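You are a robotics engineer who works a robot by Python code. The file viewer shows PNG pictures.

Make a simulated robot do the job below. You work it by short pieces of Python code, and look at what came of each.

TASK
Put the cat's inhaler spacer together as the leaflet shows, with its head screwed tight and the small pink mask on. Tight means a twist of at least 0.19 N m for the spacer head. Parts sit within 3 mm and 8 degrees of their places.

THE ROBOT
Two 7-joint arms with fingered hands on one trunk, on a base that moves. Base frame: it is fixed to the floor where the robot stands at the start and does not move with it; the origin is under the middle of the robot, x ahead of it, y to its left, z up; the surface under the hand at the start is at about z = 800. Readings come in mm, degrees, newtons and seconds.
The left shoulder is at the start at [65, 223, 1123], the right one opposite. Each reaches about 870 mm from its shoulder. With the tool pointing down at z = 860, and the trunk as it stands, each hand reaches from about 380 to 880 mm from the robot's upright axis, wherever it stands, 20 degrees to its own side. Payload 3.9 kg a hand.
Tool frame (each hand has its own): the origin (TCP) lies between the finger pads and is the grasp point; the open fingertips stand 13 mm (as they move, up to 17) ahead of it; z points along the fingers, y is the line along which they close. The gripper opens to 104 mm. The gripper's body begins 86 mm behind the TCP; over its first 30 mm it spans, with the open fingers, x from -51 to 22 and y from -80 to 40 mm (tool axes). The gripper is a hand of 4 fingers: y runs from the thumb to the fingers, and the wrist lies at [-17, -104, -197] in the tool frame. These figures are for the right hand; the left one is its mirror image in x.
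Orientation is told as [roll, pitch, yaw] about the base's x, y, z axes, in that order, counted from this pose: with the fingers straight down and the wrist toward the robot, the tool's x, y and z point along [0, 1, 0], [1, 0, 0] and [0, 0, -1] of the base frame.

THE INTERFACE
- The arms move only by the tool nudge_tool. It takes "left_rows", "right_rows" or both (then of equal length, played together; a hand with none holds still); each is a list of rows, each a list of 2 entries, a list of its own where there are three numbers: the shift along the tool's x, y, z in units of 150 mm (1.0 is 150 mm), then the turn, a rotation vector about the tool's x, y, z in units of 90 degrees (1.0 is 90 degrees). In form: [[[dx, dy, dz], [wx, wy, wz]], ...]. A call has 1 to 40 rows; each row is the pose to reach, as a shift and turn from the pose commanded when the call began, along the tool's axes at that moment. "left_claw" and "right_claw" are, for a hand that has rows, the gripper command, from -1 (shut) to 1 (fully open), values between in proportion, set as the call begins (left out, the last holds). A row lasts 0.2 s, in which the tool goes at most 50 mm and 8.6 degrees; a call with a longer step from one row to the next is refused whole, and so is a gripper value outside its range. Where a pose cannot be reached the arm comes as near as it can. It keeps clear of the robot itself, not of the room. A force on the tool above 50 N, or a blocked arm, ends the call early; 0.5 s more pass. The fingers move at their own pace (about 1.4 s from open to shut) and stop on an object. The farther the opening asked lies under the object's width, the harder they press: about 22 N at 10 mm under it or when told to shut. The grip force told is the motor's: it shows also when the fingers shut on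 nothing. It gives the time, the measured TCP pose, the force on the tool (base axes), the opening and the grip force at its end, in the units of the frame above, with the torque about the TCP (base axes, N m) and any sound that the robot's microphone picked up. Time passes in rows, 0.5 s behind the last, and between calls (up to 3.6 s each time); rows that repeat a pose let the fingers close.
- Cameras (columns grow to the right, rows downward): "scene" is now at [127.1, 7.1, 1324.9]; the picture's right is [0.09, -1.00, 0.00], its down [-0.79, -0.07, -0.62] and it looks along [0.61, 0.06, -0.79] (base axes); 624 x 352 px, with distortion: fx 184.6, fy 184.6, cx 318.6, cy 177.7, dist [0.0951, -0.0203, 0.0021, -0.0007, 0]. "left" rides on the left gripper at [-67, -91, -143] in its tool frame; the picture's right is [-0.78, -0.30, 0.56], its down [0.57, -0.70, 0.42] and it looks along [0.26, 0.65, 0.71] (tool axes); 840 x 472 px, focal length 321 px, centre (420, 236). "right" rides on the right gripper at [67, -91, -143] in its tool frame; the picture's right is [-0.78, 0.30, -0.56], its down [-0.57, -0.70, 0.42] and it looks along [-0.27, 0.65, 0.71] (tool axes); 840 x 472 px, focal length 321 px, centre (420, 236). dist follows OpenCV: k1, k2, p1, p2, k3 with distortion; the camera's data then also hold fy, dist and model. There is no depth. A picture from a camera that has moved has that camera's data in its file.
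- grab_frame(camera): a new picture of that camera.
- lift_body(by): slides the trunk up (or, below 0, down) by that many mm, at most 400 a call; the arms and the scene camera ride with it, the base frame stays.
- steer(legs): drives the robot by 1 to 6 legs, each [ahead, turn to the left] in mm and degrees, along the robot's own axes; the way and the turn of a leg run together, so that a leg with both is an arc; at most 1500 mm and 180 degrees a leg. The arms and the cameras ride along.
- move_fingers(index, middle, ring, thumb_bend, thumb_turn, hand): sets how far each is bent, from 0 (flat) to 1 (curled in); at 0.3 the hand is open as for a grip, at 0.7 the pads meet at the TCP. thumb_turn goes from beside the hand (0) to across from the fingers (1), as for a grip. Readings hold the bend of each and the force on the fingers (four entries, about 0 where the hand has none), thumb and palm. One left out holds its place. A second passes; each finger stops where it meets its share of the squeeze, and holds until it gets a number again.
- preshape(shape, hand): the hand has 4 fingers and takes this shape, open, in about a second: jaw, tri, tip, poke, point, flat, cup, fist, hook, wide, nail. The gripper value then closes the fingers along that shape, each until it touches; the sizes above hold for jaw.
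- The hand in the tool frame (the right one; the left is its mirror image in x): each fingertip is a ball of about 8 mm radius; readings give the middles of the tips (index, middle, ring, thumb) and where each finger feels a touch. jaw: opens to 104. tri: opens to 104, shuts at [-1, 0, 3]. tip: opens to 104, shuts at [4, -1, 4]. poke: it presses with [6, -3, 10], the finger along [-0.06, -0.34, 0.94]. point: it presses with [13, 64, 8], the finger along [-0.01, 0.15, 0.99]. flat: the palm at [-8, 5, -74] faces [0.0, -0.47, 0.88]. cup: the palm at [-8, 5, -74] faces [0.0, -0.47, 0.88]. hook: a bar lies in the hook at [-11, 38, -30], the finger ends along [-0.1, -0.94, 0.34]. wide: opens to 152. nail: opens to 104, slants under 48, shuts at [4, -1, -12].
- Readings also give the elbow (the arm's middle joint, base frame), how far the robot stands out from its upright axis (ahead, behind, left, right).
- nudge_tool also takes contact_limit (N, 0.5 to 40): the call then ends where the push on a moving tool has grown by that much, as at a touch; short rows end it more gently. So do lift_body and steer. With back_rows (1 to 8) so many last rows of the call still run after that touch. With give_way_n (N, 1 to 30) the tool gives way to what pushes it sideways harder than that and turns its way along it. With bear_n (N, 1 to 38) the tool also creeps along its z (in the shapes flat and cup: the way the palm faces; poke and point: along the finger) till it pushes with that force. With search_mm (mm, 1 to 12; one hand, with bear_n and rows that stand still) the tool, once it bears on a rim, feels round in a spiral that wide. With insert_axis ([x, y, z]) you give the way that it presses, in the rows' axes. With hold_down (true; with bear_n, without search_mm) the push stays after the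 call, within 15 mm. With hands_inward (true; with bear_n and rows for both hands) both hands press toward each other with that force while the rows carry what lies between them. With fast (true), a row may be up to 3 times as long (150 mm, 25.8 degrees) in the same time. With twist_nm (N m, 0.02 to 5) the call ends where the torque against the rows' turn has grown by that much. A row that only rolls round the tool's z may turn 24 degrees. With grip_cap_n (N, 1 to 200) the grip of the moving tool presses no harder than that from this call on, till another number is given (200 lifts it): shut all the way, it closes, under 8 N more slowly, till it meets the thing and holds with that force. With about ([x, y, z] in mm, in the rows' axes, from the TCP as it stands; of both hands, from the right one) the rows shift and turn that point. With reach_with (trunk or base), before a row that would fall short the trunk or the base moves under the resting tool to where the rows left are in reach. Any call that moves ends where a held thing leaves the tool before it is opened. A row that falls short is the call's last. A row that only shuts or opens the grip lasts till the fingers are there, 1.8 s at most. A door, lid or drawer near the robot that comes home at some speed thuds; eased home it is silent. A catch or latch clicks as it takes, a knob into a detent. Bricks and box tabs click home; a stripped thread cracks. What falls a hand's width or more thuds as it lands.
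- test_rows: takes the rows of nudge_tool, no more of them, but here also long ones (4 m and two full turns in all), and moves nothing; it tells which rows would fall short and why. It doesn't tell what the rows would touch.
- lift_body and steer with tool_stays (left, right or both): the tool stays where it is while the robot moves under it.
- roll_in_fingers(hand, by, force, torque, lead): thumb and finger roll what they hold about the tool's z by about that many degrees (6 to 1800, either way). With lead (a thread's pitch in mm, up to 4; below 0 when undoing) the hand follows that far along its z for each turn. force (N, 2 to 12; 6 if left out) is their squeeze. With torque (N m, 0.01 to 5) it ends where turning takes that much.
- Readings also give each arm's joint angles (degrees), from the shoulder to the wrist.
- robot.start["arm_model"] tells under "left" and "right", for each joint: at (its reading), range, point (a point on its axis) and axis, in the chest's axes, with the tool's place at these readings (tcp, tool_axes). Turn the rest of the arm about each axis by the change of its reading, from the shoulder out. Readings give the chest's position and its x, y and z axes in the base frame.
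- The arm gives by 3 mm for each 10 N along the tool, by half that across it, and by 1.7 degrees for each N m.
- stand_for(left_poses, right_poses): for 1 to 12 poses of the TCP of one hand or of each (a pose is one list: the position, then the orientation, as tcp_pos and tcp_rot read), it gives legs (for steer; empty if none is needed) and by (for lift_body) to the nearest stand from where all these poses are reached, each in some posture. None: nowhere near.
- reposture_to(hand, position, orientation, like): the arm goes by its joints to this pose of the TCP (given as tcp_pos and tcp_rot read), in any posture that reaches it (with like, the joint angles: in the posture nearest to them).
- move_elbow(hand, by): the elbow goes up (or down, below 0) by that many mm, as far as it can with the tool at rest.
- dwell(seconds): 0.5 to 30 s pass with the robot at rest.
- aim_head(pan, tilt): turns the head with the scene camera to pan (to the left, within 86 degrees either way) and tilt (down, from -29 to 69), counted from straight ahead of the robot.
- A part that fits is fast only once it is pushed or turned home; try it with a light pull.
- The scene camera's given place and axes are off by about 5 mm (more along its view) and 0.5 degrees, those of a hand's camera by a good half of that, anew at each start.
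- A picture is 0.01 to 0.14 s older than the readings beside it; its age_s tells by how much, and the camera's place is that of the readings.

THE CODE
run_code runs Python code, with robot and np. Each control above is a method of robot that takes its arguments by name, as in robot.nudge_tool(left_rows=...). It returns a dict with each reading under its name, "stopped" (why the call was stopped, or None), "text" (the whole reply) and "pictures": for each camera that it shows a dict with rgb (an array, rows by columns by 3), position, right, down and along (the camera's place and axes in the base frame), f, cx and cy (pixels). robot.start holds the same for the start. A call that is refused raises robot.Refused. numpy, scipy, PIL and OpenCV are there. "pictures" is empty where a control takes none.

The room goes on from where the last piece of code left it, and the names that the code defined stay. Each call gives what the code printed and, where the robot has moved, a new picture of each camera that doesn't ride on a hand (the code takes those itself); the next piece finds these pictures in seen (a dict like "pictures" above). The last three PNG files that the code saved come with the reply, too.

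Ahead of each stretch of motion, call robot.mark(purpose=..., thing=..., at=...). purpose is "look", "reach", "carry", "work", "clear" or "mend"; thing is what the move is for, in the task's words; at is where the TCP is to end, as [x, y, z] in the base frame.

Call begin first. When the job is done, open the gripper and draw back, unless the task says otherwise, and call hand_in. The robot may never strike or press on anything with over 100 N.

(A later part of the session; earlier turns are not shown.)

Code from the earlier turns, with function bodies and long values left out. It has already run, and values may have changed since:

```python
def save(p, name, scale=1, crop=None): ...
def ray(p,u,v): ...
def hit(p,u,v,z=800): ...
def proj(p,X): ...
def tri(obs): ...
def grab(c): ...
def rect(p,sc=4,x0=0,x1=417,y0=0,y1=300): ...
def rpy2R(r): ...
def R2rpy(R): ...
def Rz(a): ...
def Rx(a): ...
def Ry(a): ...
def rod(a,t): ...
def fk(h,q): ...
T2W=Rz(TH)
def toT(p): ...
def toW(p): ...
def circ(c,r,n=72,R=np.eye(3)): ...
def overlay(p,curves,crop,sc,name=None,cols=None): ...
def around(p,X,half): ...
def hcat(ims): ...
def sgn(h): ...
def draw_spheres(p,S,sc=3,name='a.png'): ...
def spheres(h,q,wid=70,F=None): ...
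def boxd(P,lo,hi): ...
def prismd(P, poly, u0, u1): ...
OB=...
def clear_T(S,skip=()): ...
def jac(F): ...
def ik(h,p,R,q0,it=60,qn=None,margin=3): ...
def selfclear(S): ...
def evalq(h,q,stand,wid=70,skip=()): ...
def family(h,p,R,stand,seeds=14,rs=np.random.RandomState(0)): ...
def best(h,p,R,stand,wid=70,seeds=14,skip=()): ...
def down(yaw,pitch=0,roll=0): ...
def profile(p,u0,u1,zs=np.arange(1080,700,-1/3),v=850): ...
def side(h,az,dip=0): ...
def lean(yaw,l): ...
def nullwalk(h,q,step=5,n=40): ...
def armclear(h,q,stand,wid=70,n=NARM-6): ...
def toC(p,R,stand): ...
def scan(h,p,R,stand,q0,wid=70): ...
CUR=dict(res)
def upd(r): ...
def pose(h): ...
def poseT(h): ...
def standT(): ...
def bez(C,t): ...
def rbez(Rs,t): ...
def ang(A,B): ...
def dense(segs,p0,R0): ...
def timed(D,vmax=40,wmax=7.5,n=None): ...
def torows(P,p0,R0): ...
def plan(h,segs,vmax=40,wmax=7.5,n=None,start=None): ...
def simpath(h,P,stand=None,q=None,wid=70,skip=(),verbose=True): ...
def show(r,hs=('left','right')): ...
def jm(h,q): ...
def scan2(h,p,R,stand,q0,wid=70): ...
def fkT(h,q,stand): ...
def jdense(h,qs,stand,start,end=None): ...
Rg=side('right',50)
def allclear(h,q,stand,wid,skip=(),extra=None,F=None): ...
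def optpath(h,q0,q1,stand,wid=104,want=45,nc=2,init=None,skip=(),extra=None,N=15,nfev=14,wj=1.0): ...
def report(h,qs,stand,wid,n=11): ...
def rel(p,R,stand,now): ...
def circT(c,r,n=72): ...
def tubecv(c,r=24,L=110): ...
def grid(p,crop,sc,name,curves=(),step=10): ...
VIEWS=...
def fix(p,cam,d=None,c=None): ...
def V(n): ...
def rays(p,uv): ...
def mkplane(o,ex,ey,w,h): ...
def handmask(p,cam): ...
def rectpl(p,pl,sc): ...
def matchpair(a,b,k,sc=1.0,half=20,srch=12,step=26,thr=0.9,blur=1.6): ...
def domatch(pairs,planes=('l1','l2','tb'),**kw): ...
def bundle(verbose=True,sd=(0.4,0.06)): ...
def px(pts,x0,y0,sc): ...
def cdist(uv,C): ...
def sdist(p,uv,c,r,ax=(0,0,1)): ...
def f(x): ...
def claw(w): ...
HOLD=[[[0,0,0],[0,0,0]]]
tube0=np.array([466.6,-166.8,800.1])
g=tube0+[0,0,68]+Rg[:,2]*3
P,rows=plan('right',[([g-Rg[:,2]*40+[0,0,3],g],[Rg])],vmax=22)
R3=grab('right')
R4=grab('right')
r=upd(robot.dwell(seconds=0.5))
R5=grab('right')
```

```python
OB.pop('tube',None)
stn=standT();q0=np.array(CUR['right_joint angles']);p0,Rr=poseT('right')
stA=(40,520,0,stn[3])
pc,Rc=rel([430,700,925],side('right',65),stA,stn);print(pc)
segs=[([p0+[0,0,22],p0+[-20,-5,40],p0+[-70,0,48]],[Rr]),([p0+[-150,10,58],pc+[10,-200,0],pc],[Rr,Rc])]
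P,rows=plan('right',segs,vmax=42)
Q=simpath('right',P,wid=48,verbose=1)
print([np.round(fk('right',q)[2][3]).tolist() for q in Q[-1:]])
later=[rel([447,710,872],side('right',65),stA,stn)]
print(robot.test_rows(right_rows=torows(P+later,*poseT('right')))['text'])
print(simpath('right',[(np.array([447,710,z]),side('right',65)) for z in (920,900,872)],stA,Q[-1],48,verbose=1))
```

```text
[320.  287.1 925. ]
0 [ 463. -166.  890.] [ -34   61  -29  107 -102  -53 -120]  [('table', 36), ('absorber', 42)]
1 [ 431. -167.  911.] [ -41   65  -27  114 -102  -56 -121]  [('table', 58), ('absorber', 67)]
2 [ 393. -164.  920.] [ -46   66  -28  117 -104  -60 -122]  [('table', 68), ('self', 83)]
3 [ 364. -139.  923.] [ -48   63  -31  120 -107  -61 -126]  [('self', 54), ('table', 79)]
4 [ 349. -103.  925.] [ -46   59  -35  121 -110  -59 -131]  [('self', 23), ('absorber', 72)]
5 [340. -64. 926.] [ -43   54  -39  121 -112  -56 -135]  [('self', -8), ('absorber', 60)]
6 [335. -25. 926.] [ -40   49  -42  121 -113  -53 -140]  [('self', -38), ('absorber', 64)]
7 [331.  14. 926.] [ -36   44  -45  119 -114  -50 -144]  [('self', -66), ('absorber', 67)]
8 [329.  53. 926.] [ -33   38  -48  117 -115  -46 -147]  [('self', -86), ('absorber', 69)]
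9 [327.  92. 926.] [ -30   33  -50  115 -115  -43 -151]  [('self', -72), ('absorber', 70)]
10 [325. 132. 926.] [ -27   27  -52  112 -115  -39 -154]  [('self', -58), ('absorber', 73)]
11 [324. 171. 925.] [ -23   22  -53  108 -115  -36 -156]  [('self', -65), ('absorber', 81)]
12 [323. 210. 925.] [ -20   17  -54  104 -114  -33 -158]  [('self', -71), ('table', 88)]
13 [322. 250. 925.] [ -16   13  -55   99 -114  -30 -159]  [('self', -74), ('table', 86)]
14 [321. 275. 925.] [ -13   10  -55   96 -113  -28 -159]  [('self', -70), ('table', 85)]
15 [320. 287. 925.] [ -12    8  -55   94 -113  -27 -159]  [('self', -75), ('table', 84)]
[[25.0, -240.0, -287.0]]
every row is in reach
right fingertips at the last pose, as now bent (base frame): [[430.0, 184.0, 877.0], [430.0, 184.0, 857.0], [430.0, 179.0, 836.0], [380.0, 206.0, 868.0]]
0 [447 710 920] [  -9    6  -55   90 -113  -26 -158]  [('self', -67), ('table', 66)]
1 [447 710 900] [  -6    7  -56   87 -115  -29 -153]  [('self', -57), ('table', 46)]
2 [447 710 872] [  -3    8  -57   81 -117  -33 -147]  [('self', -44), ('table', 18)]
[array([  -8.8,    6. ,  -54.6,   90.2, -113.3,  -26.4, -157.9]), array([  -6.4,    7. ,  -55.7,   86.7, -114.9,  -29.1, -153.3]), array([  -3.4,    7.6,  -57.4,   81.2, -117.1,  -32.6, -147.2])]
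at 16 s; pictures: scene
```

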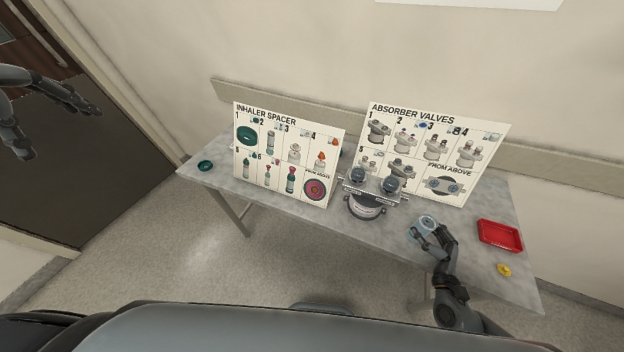

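```python
stA=(30,540,0,stn[3])
for y,l in [(-60,35),(-70,35),(-80,35),(-80,45)]:
    print(y,l,scan2('left',[818,771,815],lean(y,l),stA,[45,43,-36,55,98,-57,-104],45))
print('seat',scan2('left',[746,678,812],down(-60),stA,[45,43,-36,55,98,-57,-104],45))
def sfor(stand,left=(),right=()):
    now=standT();kw={}
    for nm,L in (('left_poses',left),('right_poses',right)):
        if len(L): kw[nm]=[[*toW(a).tolist(),*R2rpy(T2W@b).tolist()] for a,b in [rel(p,R,stand,now) for p,R in L]]
    return robot.stand_for(**kw)['text'].replace('\n',' ')
print(sfor(stA,left=[([818,771,815],lean(-75,35)),([746,678,812],down(-60)),([447,710,935],down(-60))],right=[([447,710,872],side('right',65))]))
pc,Rc=rel([447,710,925],side('right',65),stA,stn);print(pc)
segs=[([p0+[0,0,22],p0+[-20,-5,40],p0+[-60,0,48]],[Rr]),([p0+[-115,5,56],pc+[5,-300,0],pc],[side('right',75),Rc])]
P,rows=plan('right',segs,vmax=42)
Q=simpath('right',P,wid=48,verbose=1)
print([round(evalq('right',q,stn,48)['absorber']) for q in Q])
later=[rel([447,710,872],side('right',65),stA,stn)]
print(robot.test_rows(right_rows=torows(P+later,*poseT('right')))['text'])
```

```text
-60 35 (104, [65, 39, -91, 54, 74, -11, -27])
-70 35 (90, [56, 35, -60, 47, 92, -27, -77])
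-80 35 (54, [58, 26, -37, 29, 94, -43, -107])
-80 45 (94, [49, 34, -45, 49, 95, -29, -103])
seat (82, [60, 28, -55, 43, 94, -51, -50])
legs: [[150.0, 0.0]] by: 0.0
[348.7 285.5 925. ]
0 [ 464. -166.  890.] [ -34   61  -29  107 -102  -53 -120]  [('table', 36), ('absorber', 42)]
1 [ 432. -167.  913.] [ -41   65  -27  114 -102  -56 -121]  [('table', 59), ('absorber', 66)]
2 [ 400. -163.  920.] [ -45   68  -27  117 -105  -58 -120]  [('table', 67), ('absorber', 78)]
3 [ 381. -143.  923.] [ -45   71  -29  118 -109  -57 -116]  [('absorber', 71), ('table', 71)]
4 [ 368. -106.  924.] [ -41   70  -32  119 -113  -54 -117]  [('absorber', 55), ('table', 74)]
5 [362. -67. 925.] [ -37   67  -35  120 -115  -49 -120]  [('absorber', 35), ('self', 56)]
6 [358. -28. 925.] [ -33   62  -38  120 -116  -44 -124]  [('self', 32), ('absorber', 37)]
7 [356.  12. 925.] [ -29   56  -40  120 -116  -39 -128]  [('self', 8), ('absorber', 38)]
8 [354.  51. 925.] [ -26   49  -43  118 -116  -35 -133]  [('self', -13), ('absorber', 39)]
9 [352.  90. 925.] [ -23   42  -45  116 -116  -31 -138]  [('self', -21), ('absorber', 39)]
10 [352. 130. 925.] [ -21   35  -46  113 -116  -27 -142]  [('self', -12), ('absorber', 39)]
11 [351. 169. 925.] [ -18   27  -48  109 -116  -25 -147]  [('self', -14), ('absorber', 55)]
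12 [350. 209. 925.] [ -16   20  -49  105 -116  -23 -151]  [('self', -33), ('absorber', 73)]
13 [349. 248. 925.] [ -14   13  -50   99 -117  -22 -153]  [('self', -50), ('table', 74)]
14 [349. 274. 925.] [ -12    9  -50   95 -117  -21 -155]  [('self', -60), ('table', 74)]
15 [349. 286. 925.] [ -11    7  -50   93 -117  -21 -155]  [('self', -65), ('table', 74)]
[42, 66, 78, 71, 55, 35, 37, 38, 39, 39, 39, 55, 73, 100, 113, 120]
every row is in reach
right fingertips at the last pose, as now bent (base frame): [[440.0, 164.0, 877.0], [440.0, 164.0, 857.0], [440.0, 159.0, 836.0], [390.0, 186.0, 868.0]]
at 16 s; pictures: scene
```

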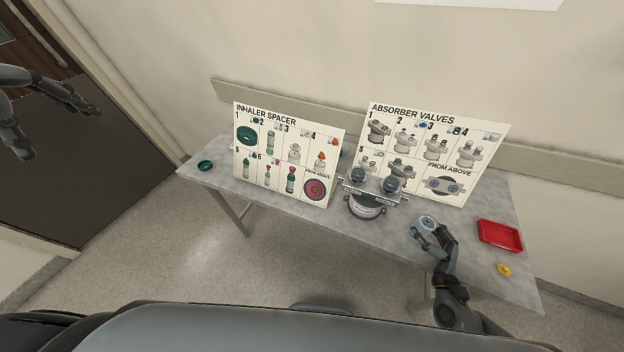

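```python
for stx in [(30,540,0,stn[3]),(70,540,0,stn[3]),(70,560,-8,stn[3]),(100,540,0,stn[3])]:
    print(stx[:3],'valve',[sfor(stx,left=[([818,771,815],lean(y,l))]) for y,l in((-75,35),(-60,40))],'seat',sfor(stx,left=[([746,678,812],down(-60))]),'ring',[sfor(stx,right=[([447,710,872],side('right',a))]) for a in (65,78)])
```

```text
(30, 540, 0) valve ['legs: [[150.0, 0.0]] by: 0.0', 'legs: [[150.0, 0.0]] by: 0.0'] seat legs: [[150.0, 0.0]] by: 0.0 ring ['legs: [] by: 0.0', 'legs: [] by: 0.0']
(70, 540, 0) valve ['legs: [[75.0, 0.0]] by: -100.0', 'legs: [[75.0, 0.0]] by: -100.0'] seat legs: [[75.0, 0.0]] by: -100.0 ring ['legs: [] by: 0.0', 'legs: [] by: 0.0']
(70, 560, -8) valve ['legs: [[0.0, 45.0], [106.1, 0.0], [0.0, -45.0]] by: 0.0', 'legs: [[75.0, 0.0]] by: 0.0'] seat legs: [[75.0, 0.0]] by: 0.0 ring ['legs: [] by: 0.0', 'legs: [] by: 0.0']
(100, 540, 0) valve ['legs: [[0.0, 45.0], [106.1, 0.0], [0.0, -45.0]] by: 0.0', 'legs: [[75.0, 0.0]] by: 0.0'] seat legs: [[75.0, 0.0]] by: 0.0 ring ['legs: [] by: 0.0', 'legs: [] by: 0.0']
at 16 s; pictures: scene
```

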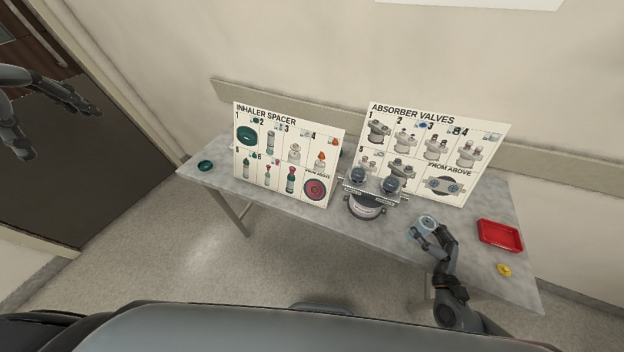

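```python
def trows(h,stand,poses):
    now=standT();PP=[rel(p,R,stand,now) for p,R in poses]
    return robot.test_rows(**{h+'_rows':torows(PP,*poseT(h))})['text'].split('\n')[0]
for stx in [(30,540,0,stn[3]),(70,540,0,stn[3]),(100,540,0,stn[3])]:
    Ls=[([540,860,1000],down(-50)),([746,678,900],down(-60)),([746,678,812],down(-60)),([746,678,950],down(-60)),([447,710,960],down(-60)),([700,771,900],lean(-75,35)),([818,771,815],lean(-75,35))]
    print(stx,trows('left',stx,Ls))
    D=dense([([p],[R]) for p,R in Ls],*[a for a in (Rz(stx[2])@toC(*poseT('left'),stn)[0]+[stx[0],stx[1],stx[3]],Rz(stx[2])@toC(*poseT('left'),stn)[1])])
    Qs=simpath('left',D[::6],stx,wid=45,verbose=10)
    pcx=rel([447,710,925],side('right',70),stx,stn);pcy=rel([447,710,872],side('right',70),stx,stn)
    print(robot.test_rows(right_rows=torows(P[:11]+[pcx,pcy],*poseT('right')))['text'].split('\n')[0])
```

```text
(30, 540, 0, np.float64(1221.6999999999998)) every row is in reach
0 [ 400. 1021. 1204.] [ -14   66   60  128   85 -104   15]  [('self', 273), ('wall', 421)]
10 [ 540.  860. 1000.] [  6  65   3 118  85 -75 -22]  [('tray', 209), ('leaf1', 249)]
20 [746. 678. 900.] [ 54  30 -35  59  74 -66 -39]  [('rail', 41), ('wall', 63)]
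30 [746. 678. 812.] [ 55  22 -36  42  76 -58 -51]  [('rail', 43), ('tray', 51)]
40 [746. 678. 950.] [ 56  32 -33  64  74 -70 -35]  [('rail', 44), ('wall', 63)]
50 [447. 710. 960.] [  6  62 -13 136  77 -70 -12] err 20.2 [('leaf1', 115), ('tray', 136)]
60 [700. 771. 900.] [ 27  50 -31  98  61 -46 -55]  [('tray', 76), ('rail', 103)]
70 [818. 771. 815.] [ 52  27 -35  40  81 -40 -92]  [('rail', -3), ('wall', 7)]
every row is in reach
(70, 540, 0, np.float64(1221.6999999999998)) left hand would fall short: row 5 (row 5: joint 4, 6 at its end (1 is at the shoulder); short by 11.0 mm and 0.0 degrees; another posture of the arm reaches the last pose; with reach_with the robot looks for a place from which the rows are in reach)
0 [ 440. 1021. 1204.] [ -14   66   60  128   85 -104   15]  [('self', 273), ('wall', 381)]
10 [ 540.  860. 1000.] [ -3  62  12 126  84 -78 -21]  [('tray', 209), ('leaf1', 249)]
20 [746. 678. 900.] [ 45  34 -33  76  70 -68 -32]  [('rail', 41), ('wall', 63)]
30 [746. 678. 812.] [ 43  29 -36  65  70 -59 -40]  [('rail', 43), ('tray', 51)]
40 [746. 678. 950.] [ 48  37 -31  80  71 -72 -28]  [('rail', 44), ('wall', 63)]
49 [477. 707. 959.] [  4  60 -12 138  75 -72 -11] err 20.3 [('leaf1', 101), ('tray', 122)]
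50 [447. 710. 960.] [ -1  60  -8 138  81 -72 -16] err 40.1 [('leaf1', 113), ('tray', 123)]
51 [472. 716. 954.] [  2  60 -10 138  75 -72 -16] err 27.1 [('leaf1', 111), ('tray', 119)]
52 [498. 722. 948.] [  0  55 -11 138  66 -72 -20] err 13.3 [('leaf1', 110), ('tray', 115)]
60 [700. 771. 900.] [ 18  49 -24 107  56 -49 -54]  [('tray', 76), ('rail', 103)]
70 [818. 771. 815.] [ 39  33 -32  63  69 -41 -78]  [('rail', -3), ('wall', 7)]
every row is in reach
(100, 540, 0, np.float64(1221.6999999999998)) left hand would fall short: row 5 (row 5: joint 4, 6 at its end (1 is at the shoulder); short by 40.0 mm and 0.0 degrees; another posture of the arm reaches the last pose; with reach_with the robot looks for a place from which the rows are in reach)
0 [ 470. 1021. 1204.] [ -14   66   60  128   85 -104   15]  [('self', 273), ('wall', 351)]
10 [ 540.  860. 1000.] [ -9  59  18 131  84 -80 -22]  [('tray', 209), ('self', 240)]
20 [746. 678. 900.] [ 40  37 -31  86  68 -69 -28]  [('rail', 41), ('wall', 63)]
30 [746. 678. 812.] [ 37  32 -35  76  66 -60 -35]  [('rail', 43), ('tray', 51)]
40 [746. 678. 950.] [ 42  39 -29  89  70 -73 -24]  [('rail', 44), ('wall', 63)]
48 [507. 704. 958.] [  2  56 -11 138  72 -73 -13] err 21.3 [('leaf1', 93), ('tray', 114)]
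49 [477. 707. 959.] [ -2  56  -7 138  78 -73 -17] err 41.6 [('leaf1', 101), ('tray', 109)]
50 [447. 710. 960.] [ -7  56  -3 138  84 -73 -21] err 60.9 [('tray', 109), ('leaf1', 114)]
51 [472. 716. 954.] [ -4  56  -6 138  78 -73 -22] err 47.2 [('tray', 106), ('leaf1', 112)]
52 [498. 722. 948.] [ -2  56  -8 138  72 -73 -22] err 33.6 [('tray', 107), ('leaf1', 113)]
53 [523. 728. 942.] [  0  56 -11 138  66 -73 -22] err 22.3 [('tray', 107), ('leaf1', 115)]
60 [700. 771. 900.] [ 12  50 -22 113  54 -50 -52]  [('tray', 76), ('rail', 103)]
70 [818. 771. 815.] [ 32  36 -31  74  64 -41 -72]  [('rail', -3), ('wall', 7)]
every row is in reach
at 16 s; pictures: scene
```

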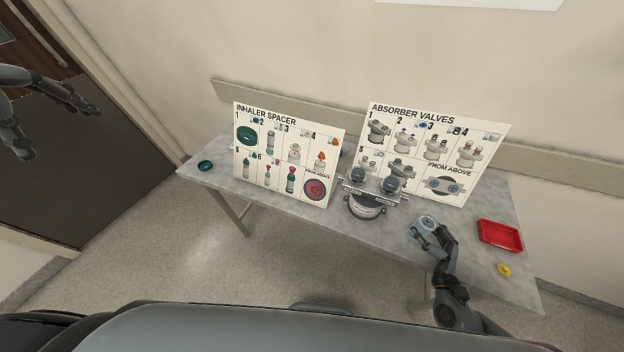

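```python
stA=(35,530,0,stn[3])
pc,Rc=rel([447,710,925],side('right',68),stA,stn);print(pc)
segs=[([p0+[0,0,22],p0+[-20,-5,40],p0+[-60,0,48]],[Rr]),([p0+[-115,5,56],pc+[12,-300,0],pc],[side('right',78),Rc])]
P,rows=plan('right',segs,vmax=42)
Q=simpath('right',P,wid=48,verbose=False)
print([round(evalq('right',q,stn,48)['absorber']) for q in Q])
t=robot.test_rows(right_rows=rows)['text'];print(t);assert t.startswith('every')
robot.mark(purpose='carry',thing='spacer tube to the base ring',at=toW([447,710,875]).tolist())
r=upd(robot.nudge_tool(right_rows=rows));show(r,['right']);print(r['right_elbow'],r['stands out'])
CMD={'right':P[-1]}
R6=grab('right');VIEWS['R6']=(R6,'right')
r=upd(robot.aim_head(pan=40,tilt=55))
S3=grab('scene');VIEWS['S3']=(S3,'scene')
save(S3,'s.png',3);save(R6,'r.png',2)
```

```text
[341.  293.6 925. ]
[42, 67, 78, 71, 55, 35, 37, 38, 40, 41, 42, 60, 79, 108, 121, 129]
every row is in reach
right fingertips at the last pose, as now bent (base frame): [[436.0, 175.0, 930.0], [436.0, 175.0, 910.0], [436.0, 171.0, 889.0], [384.0, 195.0, 921.0]]
t 20.1 stopped None stand [   0.9   -0.2   17.2 1221.7]
right T [341.2 294.7 923.3] rpyT [89.7 -0.3 -4.6] F [ 0.2 -0.3 -0.5] M [0.04, 0.01, 0.0] w 34.8 g 21.8 ff [11.3, 7.0, 1.9, 0.0, 20.7, 0.0] q [-10.3, 6.7, -49.7, 92.9, -120.8, -18.4, -151.4]
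  > right_touch: [[8.7, 17.2, 2.1], [-10.9, 18.1, 1.8], [-32.6, 19.9, -1.4], [0.6, -26.2, 2.1]]
  > right joints allow a turn about the tool's z of: [10.0, -100.0]
[36.2, -233.8, 937.3] [461.0, 235.0, 561.0, 303.0]
at 22 s; pictures: scene, s.png, r.png
```

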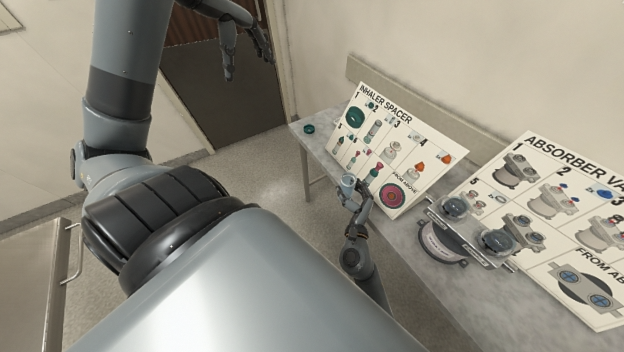

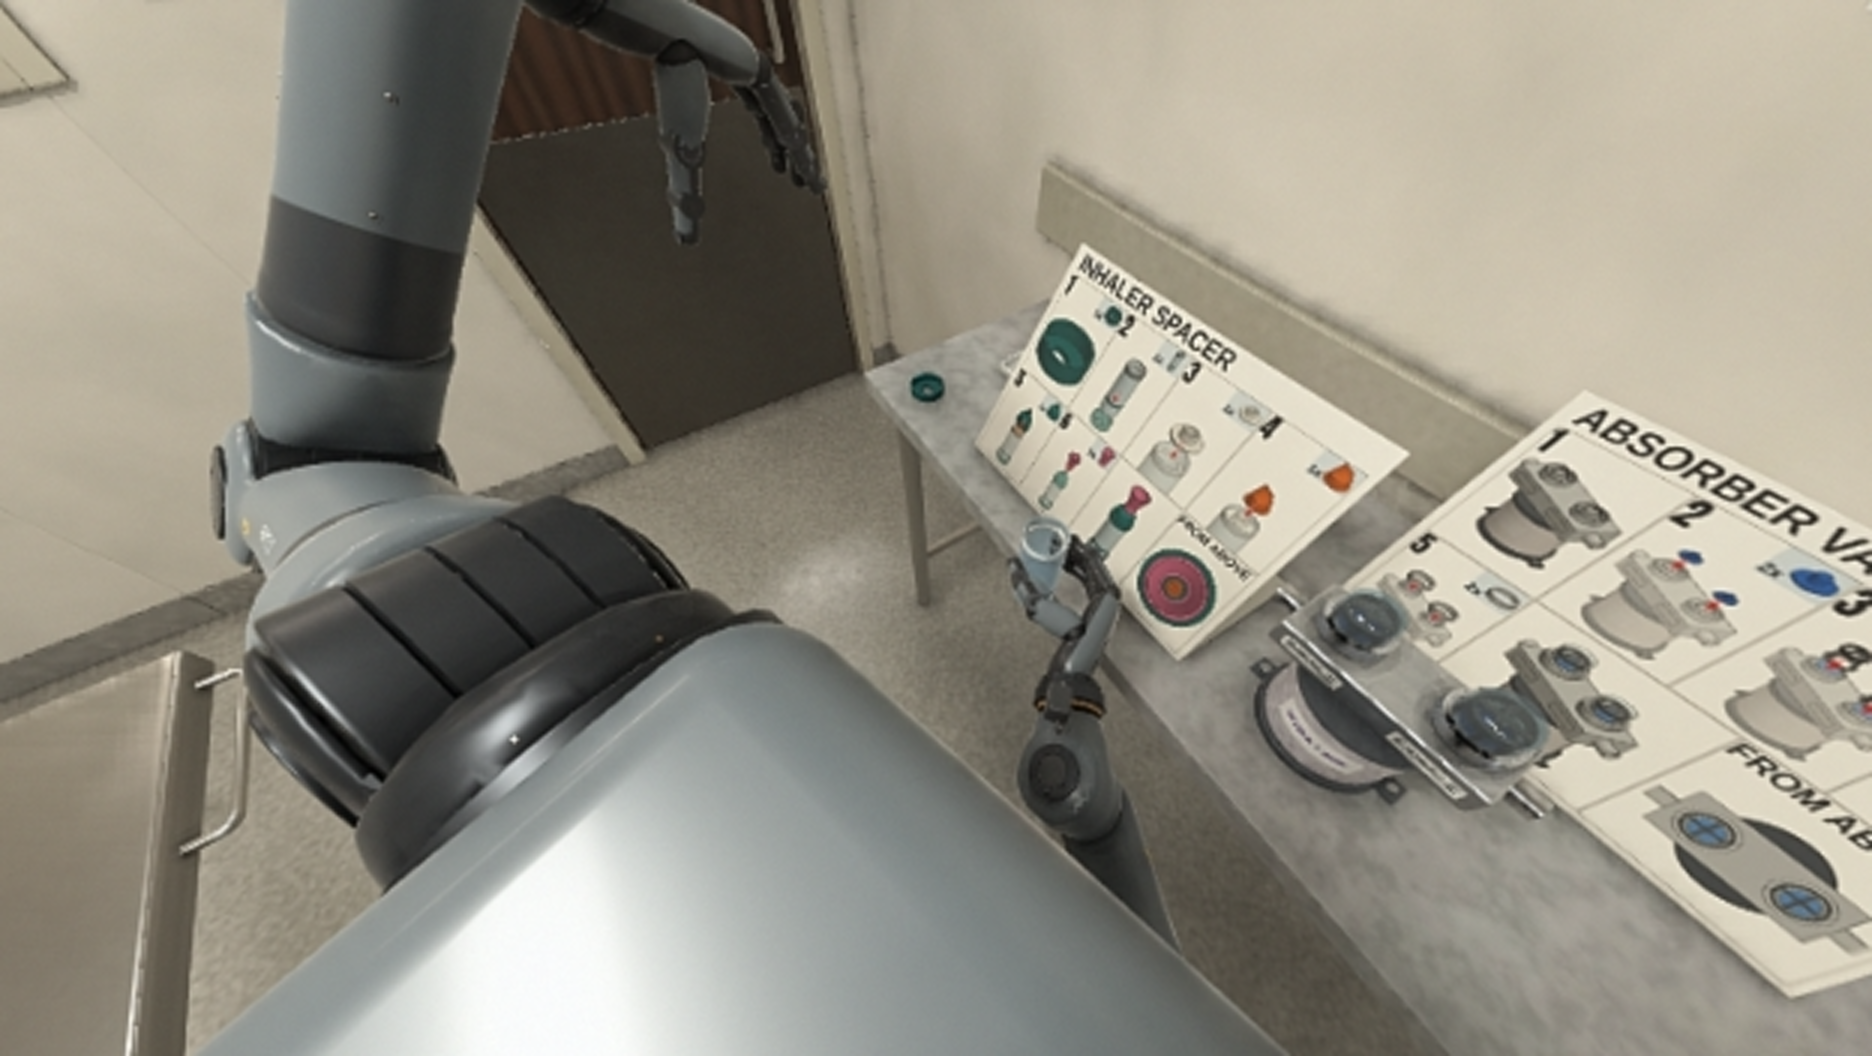

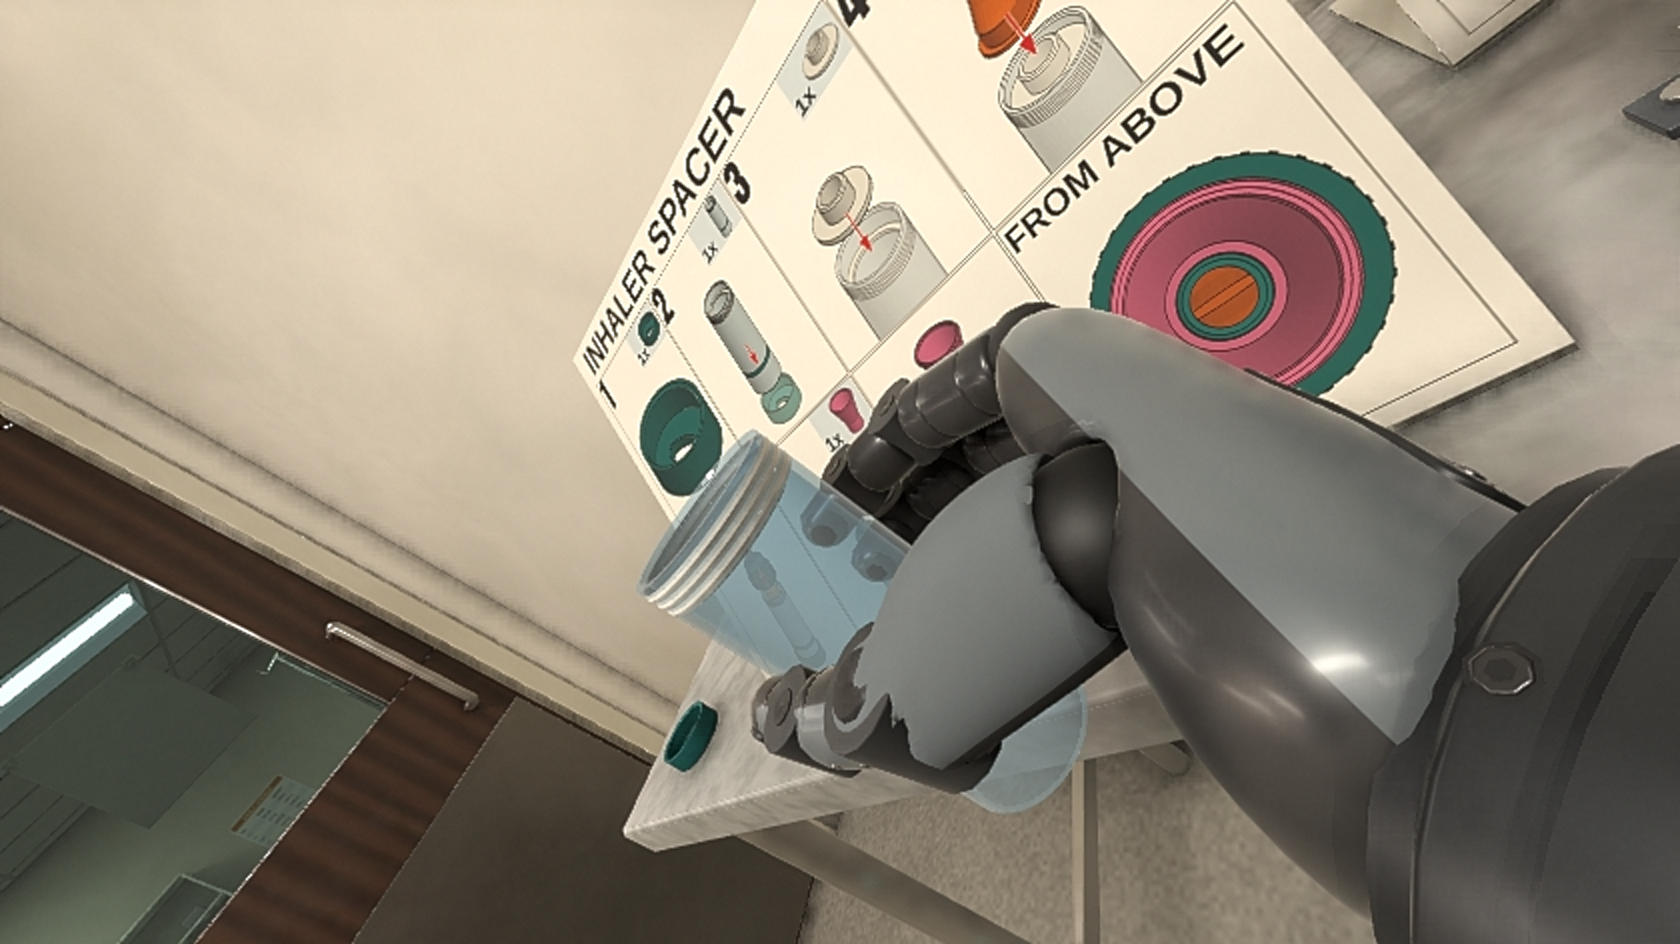

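```python
p=V('S3')
for n,(u,v) in dict(corner=(180,652),cornerlow=(212,665),edge=(130,1050),edgelow=(188,1050),far=(0,718),h1=(240,678),h2=(235,830),hb1=(196,684),hb2=(184,850)).items():
    print(n,[toT(hit(p,u/3,v/3,z)).round().tolist() for z in (0,500,700,850,950)])
save(S3,'a.png',8,(0,180,140,352))
print('support back',toT(hit(V('R6'),1330/2,8/2,801)),toT(hit(V('R6'),1455/2,66/2,801)))
```

```text
corner [[-1179.0, 1676.0, 0.0], [-736.0, 1113.0, 500.0], [-559.0, 888.0, 700.0], [-426.0, 719.0, 850.0], [-337.0, 607.0, 950.0]]
cornerlow [[-1115.0, 1592.0, 0.0], [-695.0, 1058.0, 500.0], [-527.0, 845.0, 700.0], [-400.0, 685.0, 850.0], [-316.0, 579.0, 950.0]]
edge [[-1195.0, 782.0, 0.0], [-746.0, 533.0, 500.0], [-567.0, 433.0, 700.0], [-432.0, 359.0, 850.0], [-343.0, 309.0, 950.0]]
edgelow [[-1110.0, 725.0, 0.0], [-691.0, 496.0, 500.0], [-524.0, 405.0, 700.0], [-398.0, 336.0, 850.0], [-314.0, 290.0, 950.0]]
far [[-1503.0, 1698.0, 0.0], [-946.0, 1127.0, 500.0], [-724.0, 899.0, 700.0], [-557.0, 728.0, 850.0], [-445.0, 614.0, 950.0]]
h1 [[-1062.0, 1514.0, 0.0], [-660.0, 1008.0, 500.0], [-499.0, 806.0, 700.0], [-379.0, 654.0, 850.0], [-298.0, 553.0, 950.0]]
h2 [[-1057.0, 1109.0, 0.0], [-657.0, 746.0, 500.0], [-497.0, 600.0, 700.0], [-377.0, 491.0, 850.0], [-297.0, 418.0, 950.0]]
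hb1 [[-1143.0, 1552.0, 0.0], [-712.0, 1033.0, 500.0], [-540.0, 825.0, 700.0], [-411.0, 669.0, 850.0], [-325.0, 565.0, 950.0]]
hb2 [[-1139.0, 1122.0, 0.0], [-710.0, 753.0, 500.0], [-538.0, 606.0, 700.0], [-410.0, 496.0, 850.0], [-324.0, 422.0, 950.0]]
support back [827.6 109.9 801. ] [639.1 106.6 801. ]
at 22 s; pictures: a.png
```

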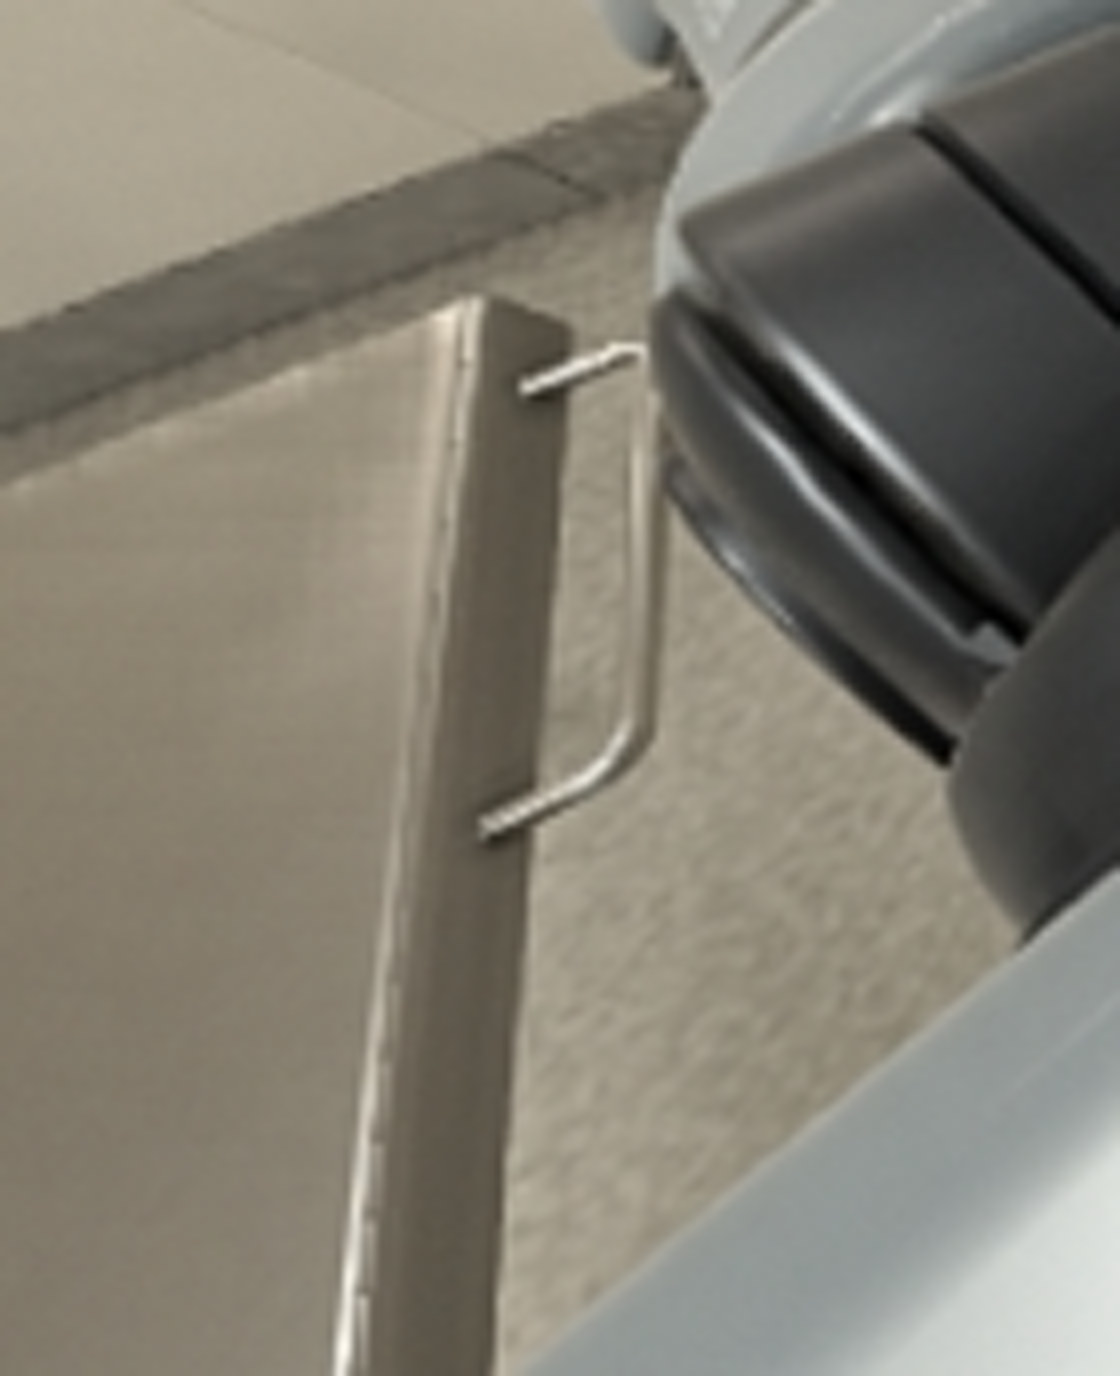

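```python
robot.mark(purpose='look',thing='room for the drive to the base ring',at=CUR['right_tcp_pos'])
r=upd(robot.aim_head(pan=85,tilt=35))
S4=grab('scene');VIEWS['S4']=(S4,'scene')
save(S4,'s.png',3)
```

```text
at 23 s; pictures: scene, s.png
```

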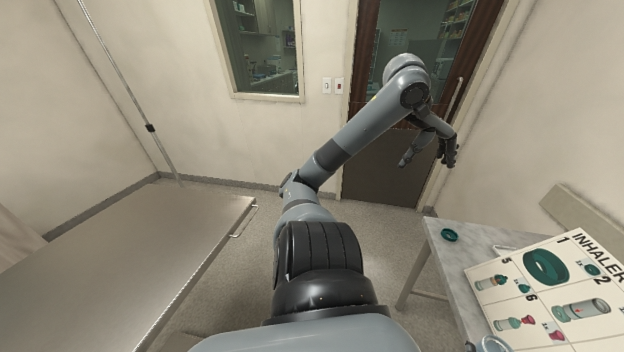

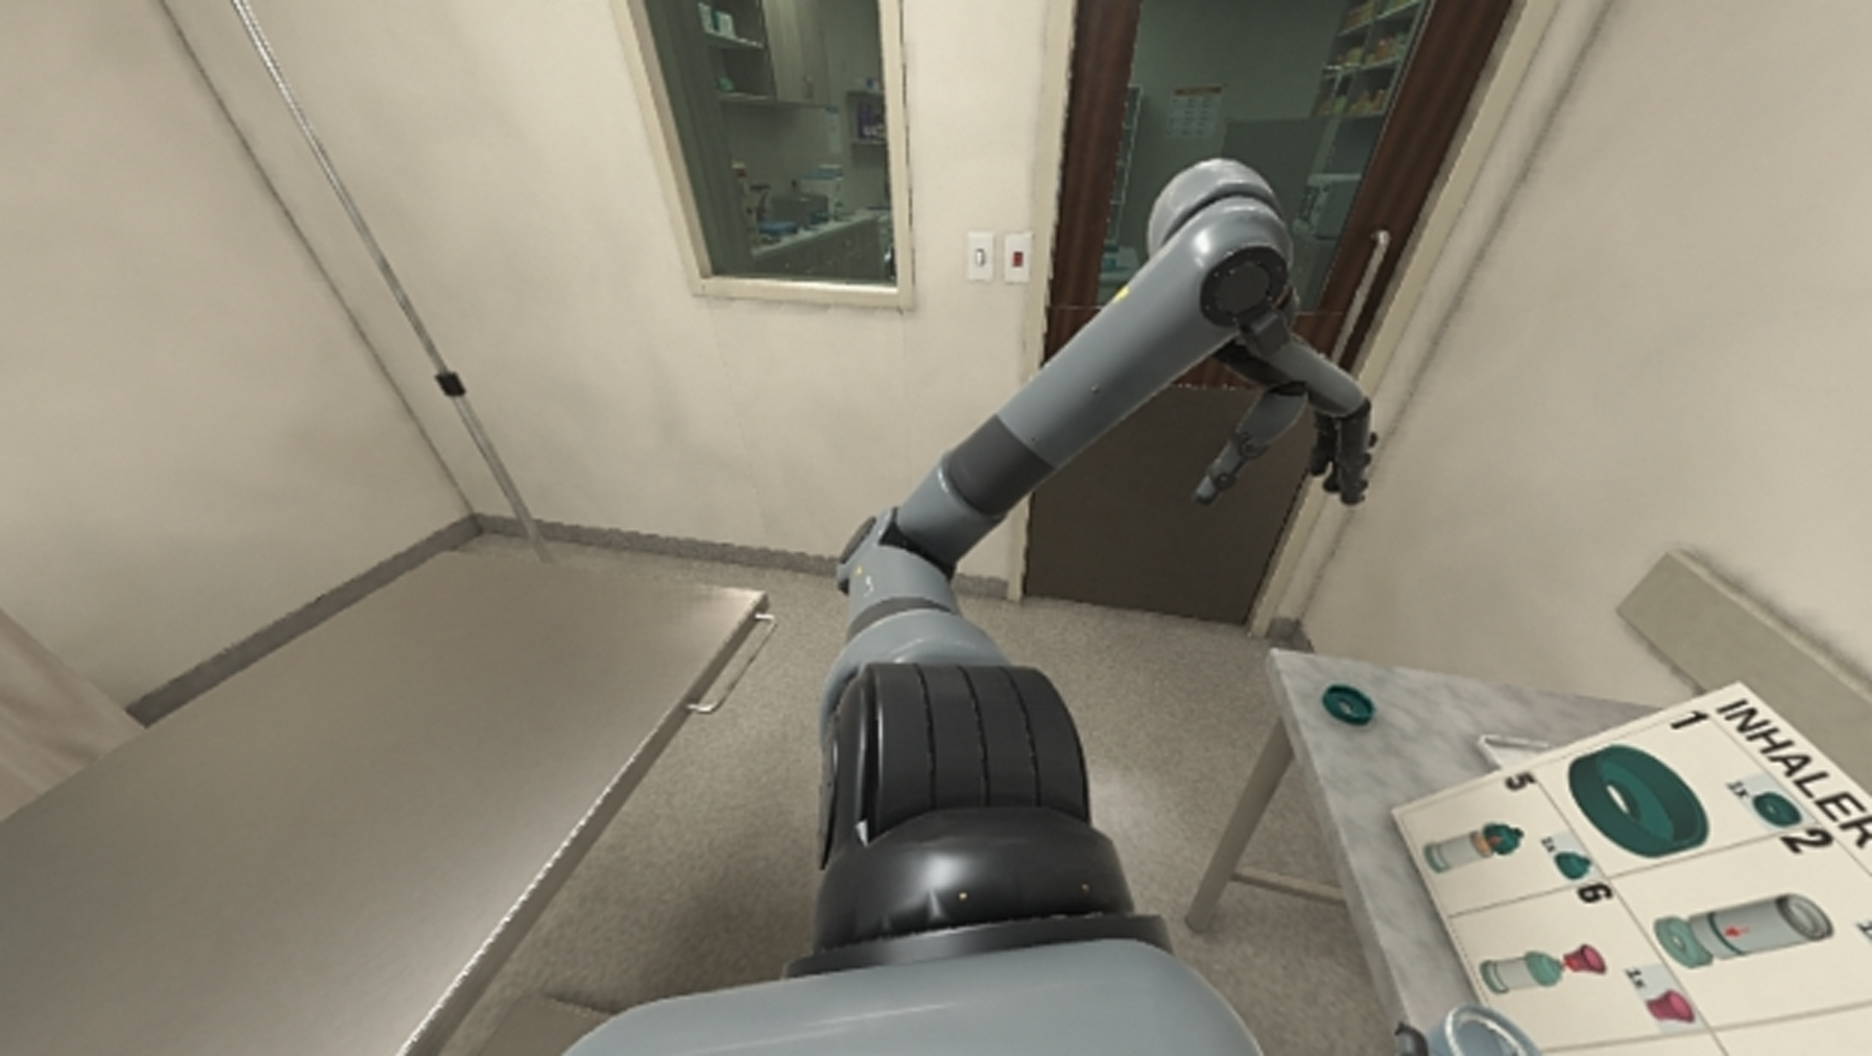

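```python
p=V('S4');print(toT(p['position']),toT(V('S3')['position']))
print(toT(tri([(V('S3'),180/3,651/3),(p,765/3,592/3)])[0]),toT(tri([(V('S3'),184/3,850/3),(p,690/3,708/3)])[0]))
for n,(u,v) in dict(plate=(547,996),plate2=(620,1012),plate3=(485,1050),legL=(1195,925)).items():
    print(n,[toT(hit(p,u/3,v/3,z)).round().tolist() for z in (0,40,80)])
for n,(u,v) in dict(c=(765,592),e=(400,1052),far=(445,551)).items():
    print(n,[toT(hit(p,u/3,v/3,z)).round().tolist() for z in (800,900,1000)])
save(S4,'a.png',8,(110,260,260,352))
```

```text
[  28.2   96.5 1450.9] [  82.8   72.8 1424.2]
[-381.7  666.2  899.7] [-364.3  457.5  902.7]
plate [[-872.0, 385.0, 0.0], [-847.0, 377.0, 40.0], [-822.0, 369.0, 80.0]]
plate2 [[-711.0, 387.0, 0.0], [-691.0, 379.0, 40.0], [-670.0, 371.0, 80.0]]
plate3 [[-920.0, 298.0, 0.0], [-894.0, 292.0, 40.0], [-868.0, 287.0, 80.0]]
legL [[433.0, 762.0, 0.0], [422.0, 743.0, 40.0], [411.0, 725.0, 80.0]]
c [[-456.0, 771.0, 800.0], [-381.0, 667.0, 900.0], [-307.0, 564.0, 1000.0]]
e [[-466.0, 174.0, 800.0], [-390.0, 162.0, 900.0], [-314.0, 150.0, 1000.0]]
far [[-1085.0, 772.0, 800.0], [-914.0, 668.0, 900.0], [-743.0, 565.0, 1000.0]]
at 23 s; pictures: a.png
```

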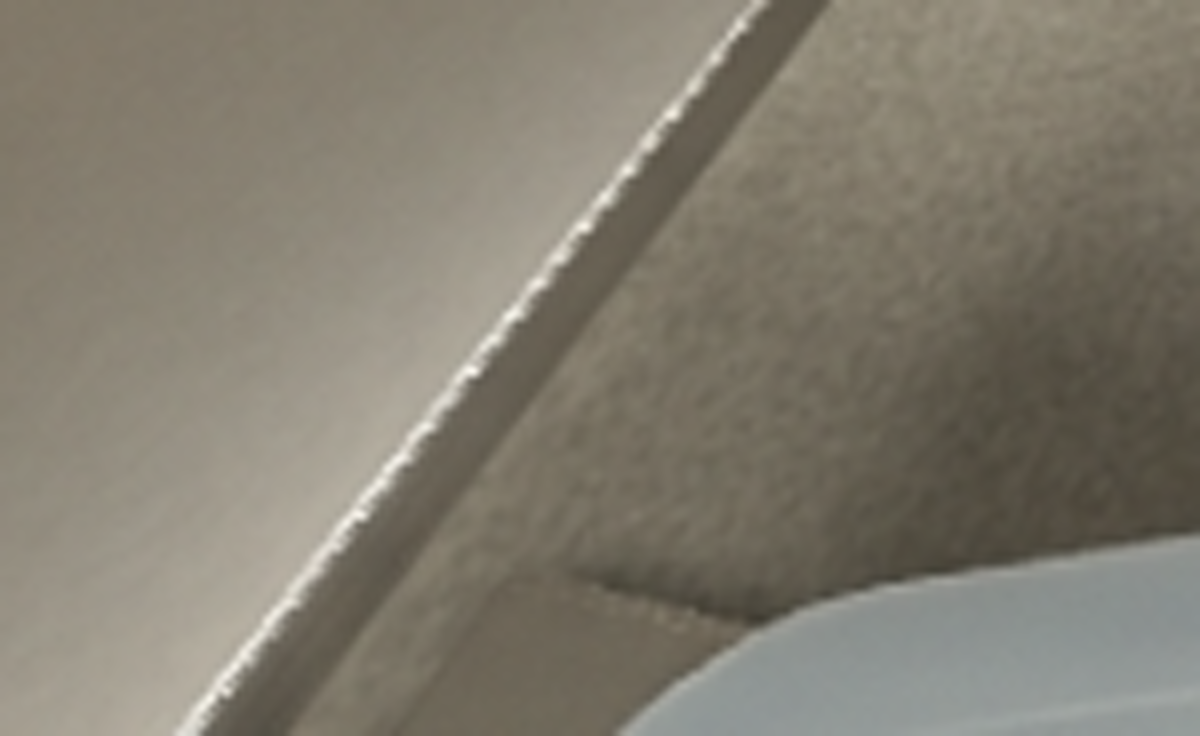

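```python
robot.mark(purpose='carry',thing='spacer tube to the base ring',at=toW([447,710,925]).tolist())
r=upd(robot.aim_head(pan=18,tilt=52))
stn=standT();d=np.array([35,530])-stn[:2];az=np.degrees(np.arctan2(d[1],d[0]))
legs=[[0,float(az-stn[2])],[float(np.linalg.norm(d)),0],[0,float(-az)]];print(legs)
r=upd(robot.steer(legs=legs));show(r);print(r['robot x, y, heading'])
S5=grab('scene');R7=grab('right');L2=grab('left')
VIEWS.update(S5=(S5,'scene'),R7=(R7,'right'),L2=(L2,'left'))
save(S5,'s.png',3);save(R7,'r.png',2);save(L2,'l.png',2)
```

```text
[[0, 69.10003964344013], [531.0910327685759, 0], [0, -86.30003964344013]]
t 34.7 stopped None stand [  39.7  536.9    1.  1222.6]
left T [ 400.8 1022.7 1202.5] rpyT [0.  0.1 1. ] F [ 0.1 -0.2  0.8] M [0.02, -0.02, -0.01] w 103.9 g 0.0 ff [0.0, 0.0, 0.0, 0.0, 0.0, 0.0] q [-13.8, 66.0, 59.5, 128.5, 84.9, -103.8, 15.5]
right T [448.7 723.4 923.7] rpyT [ 89.7  -0.2 -20.7] F [ 0.7 -0.1 -0.9] M [-0.02, 0.0, 0.0] w 33.3 g 22.4 ff [10.9, 7.8, 1.9, 0.0, 21.4, 0.0] q [-10.5, 6.7, -49.7, 93.0, -120.7, -18.2, -151.5]
  > right_touch: [[9.0, 19.2, 2.7], [-11.7, 18.3, 1.5], [-31.4, 19.1, -1.1], [1.7, -25.7, 0.4]]
[197.1, 500.8, -16.0]
at 35 s; pictures: scene, s.png, r.png, l.png
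```

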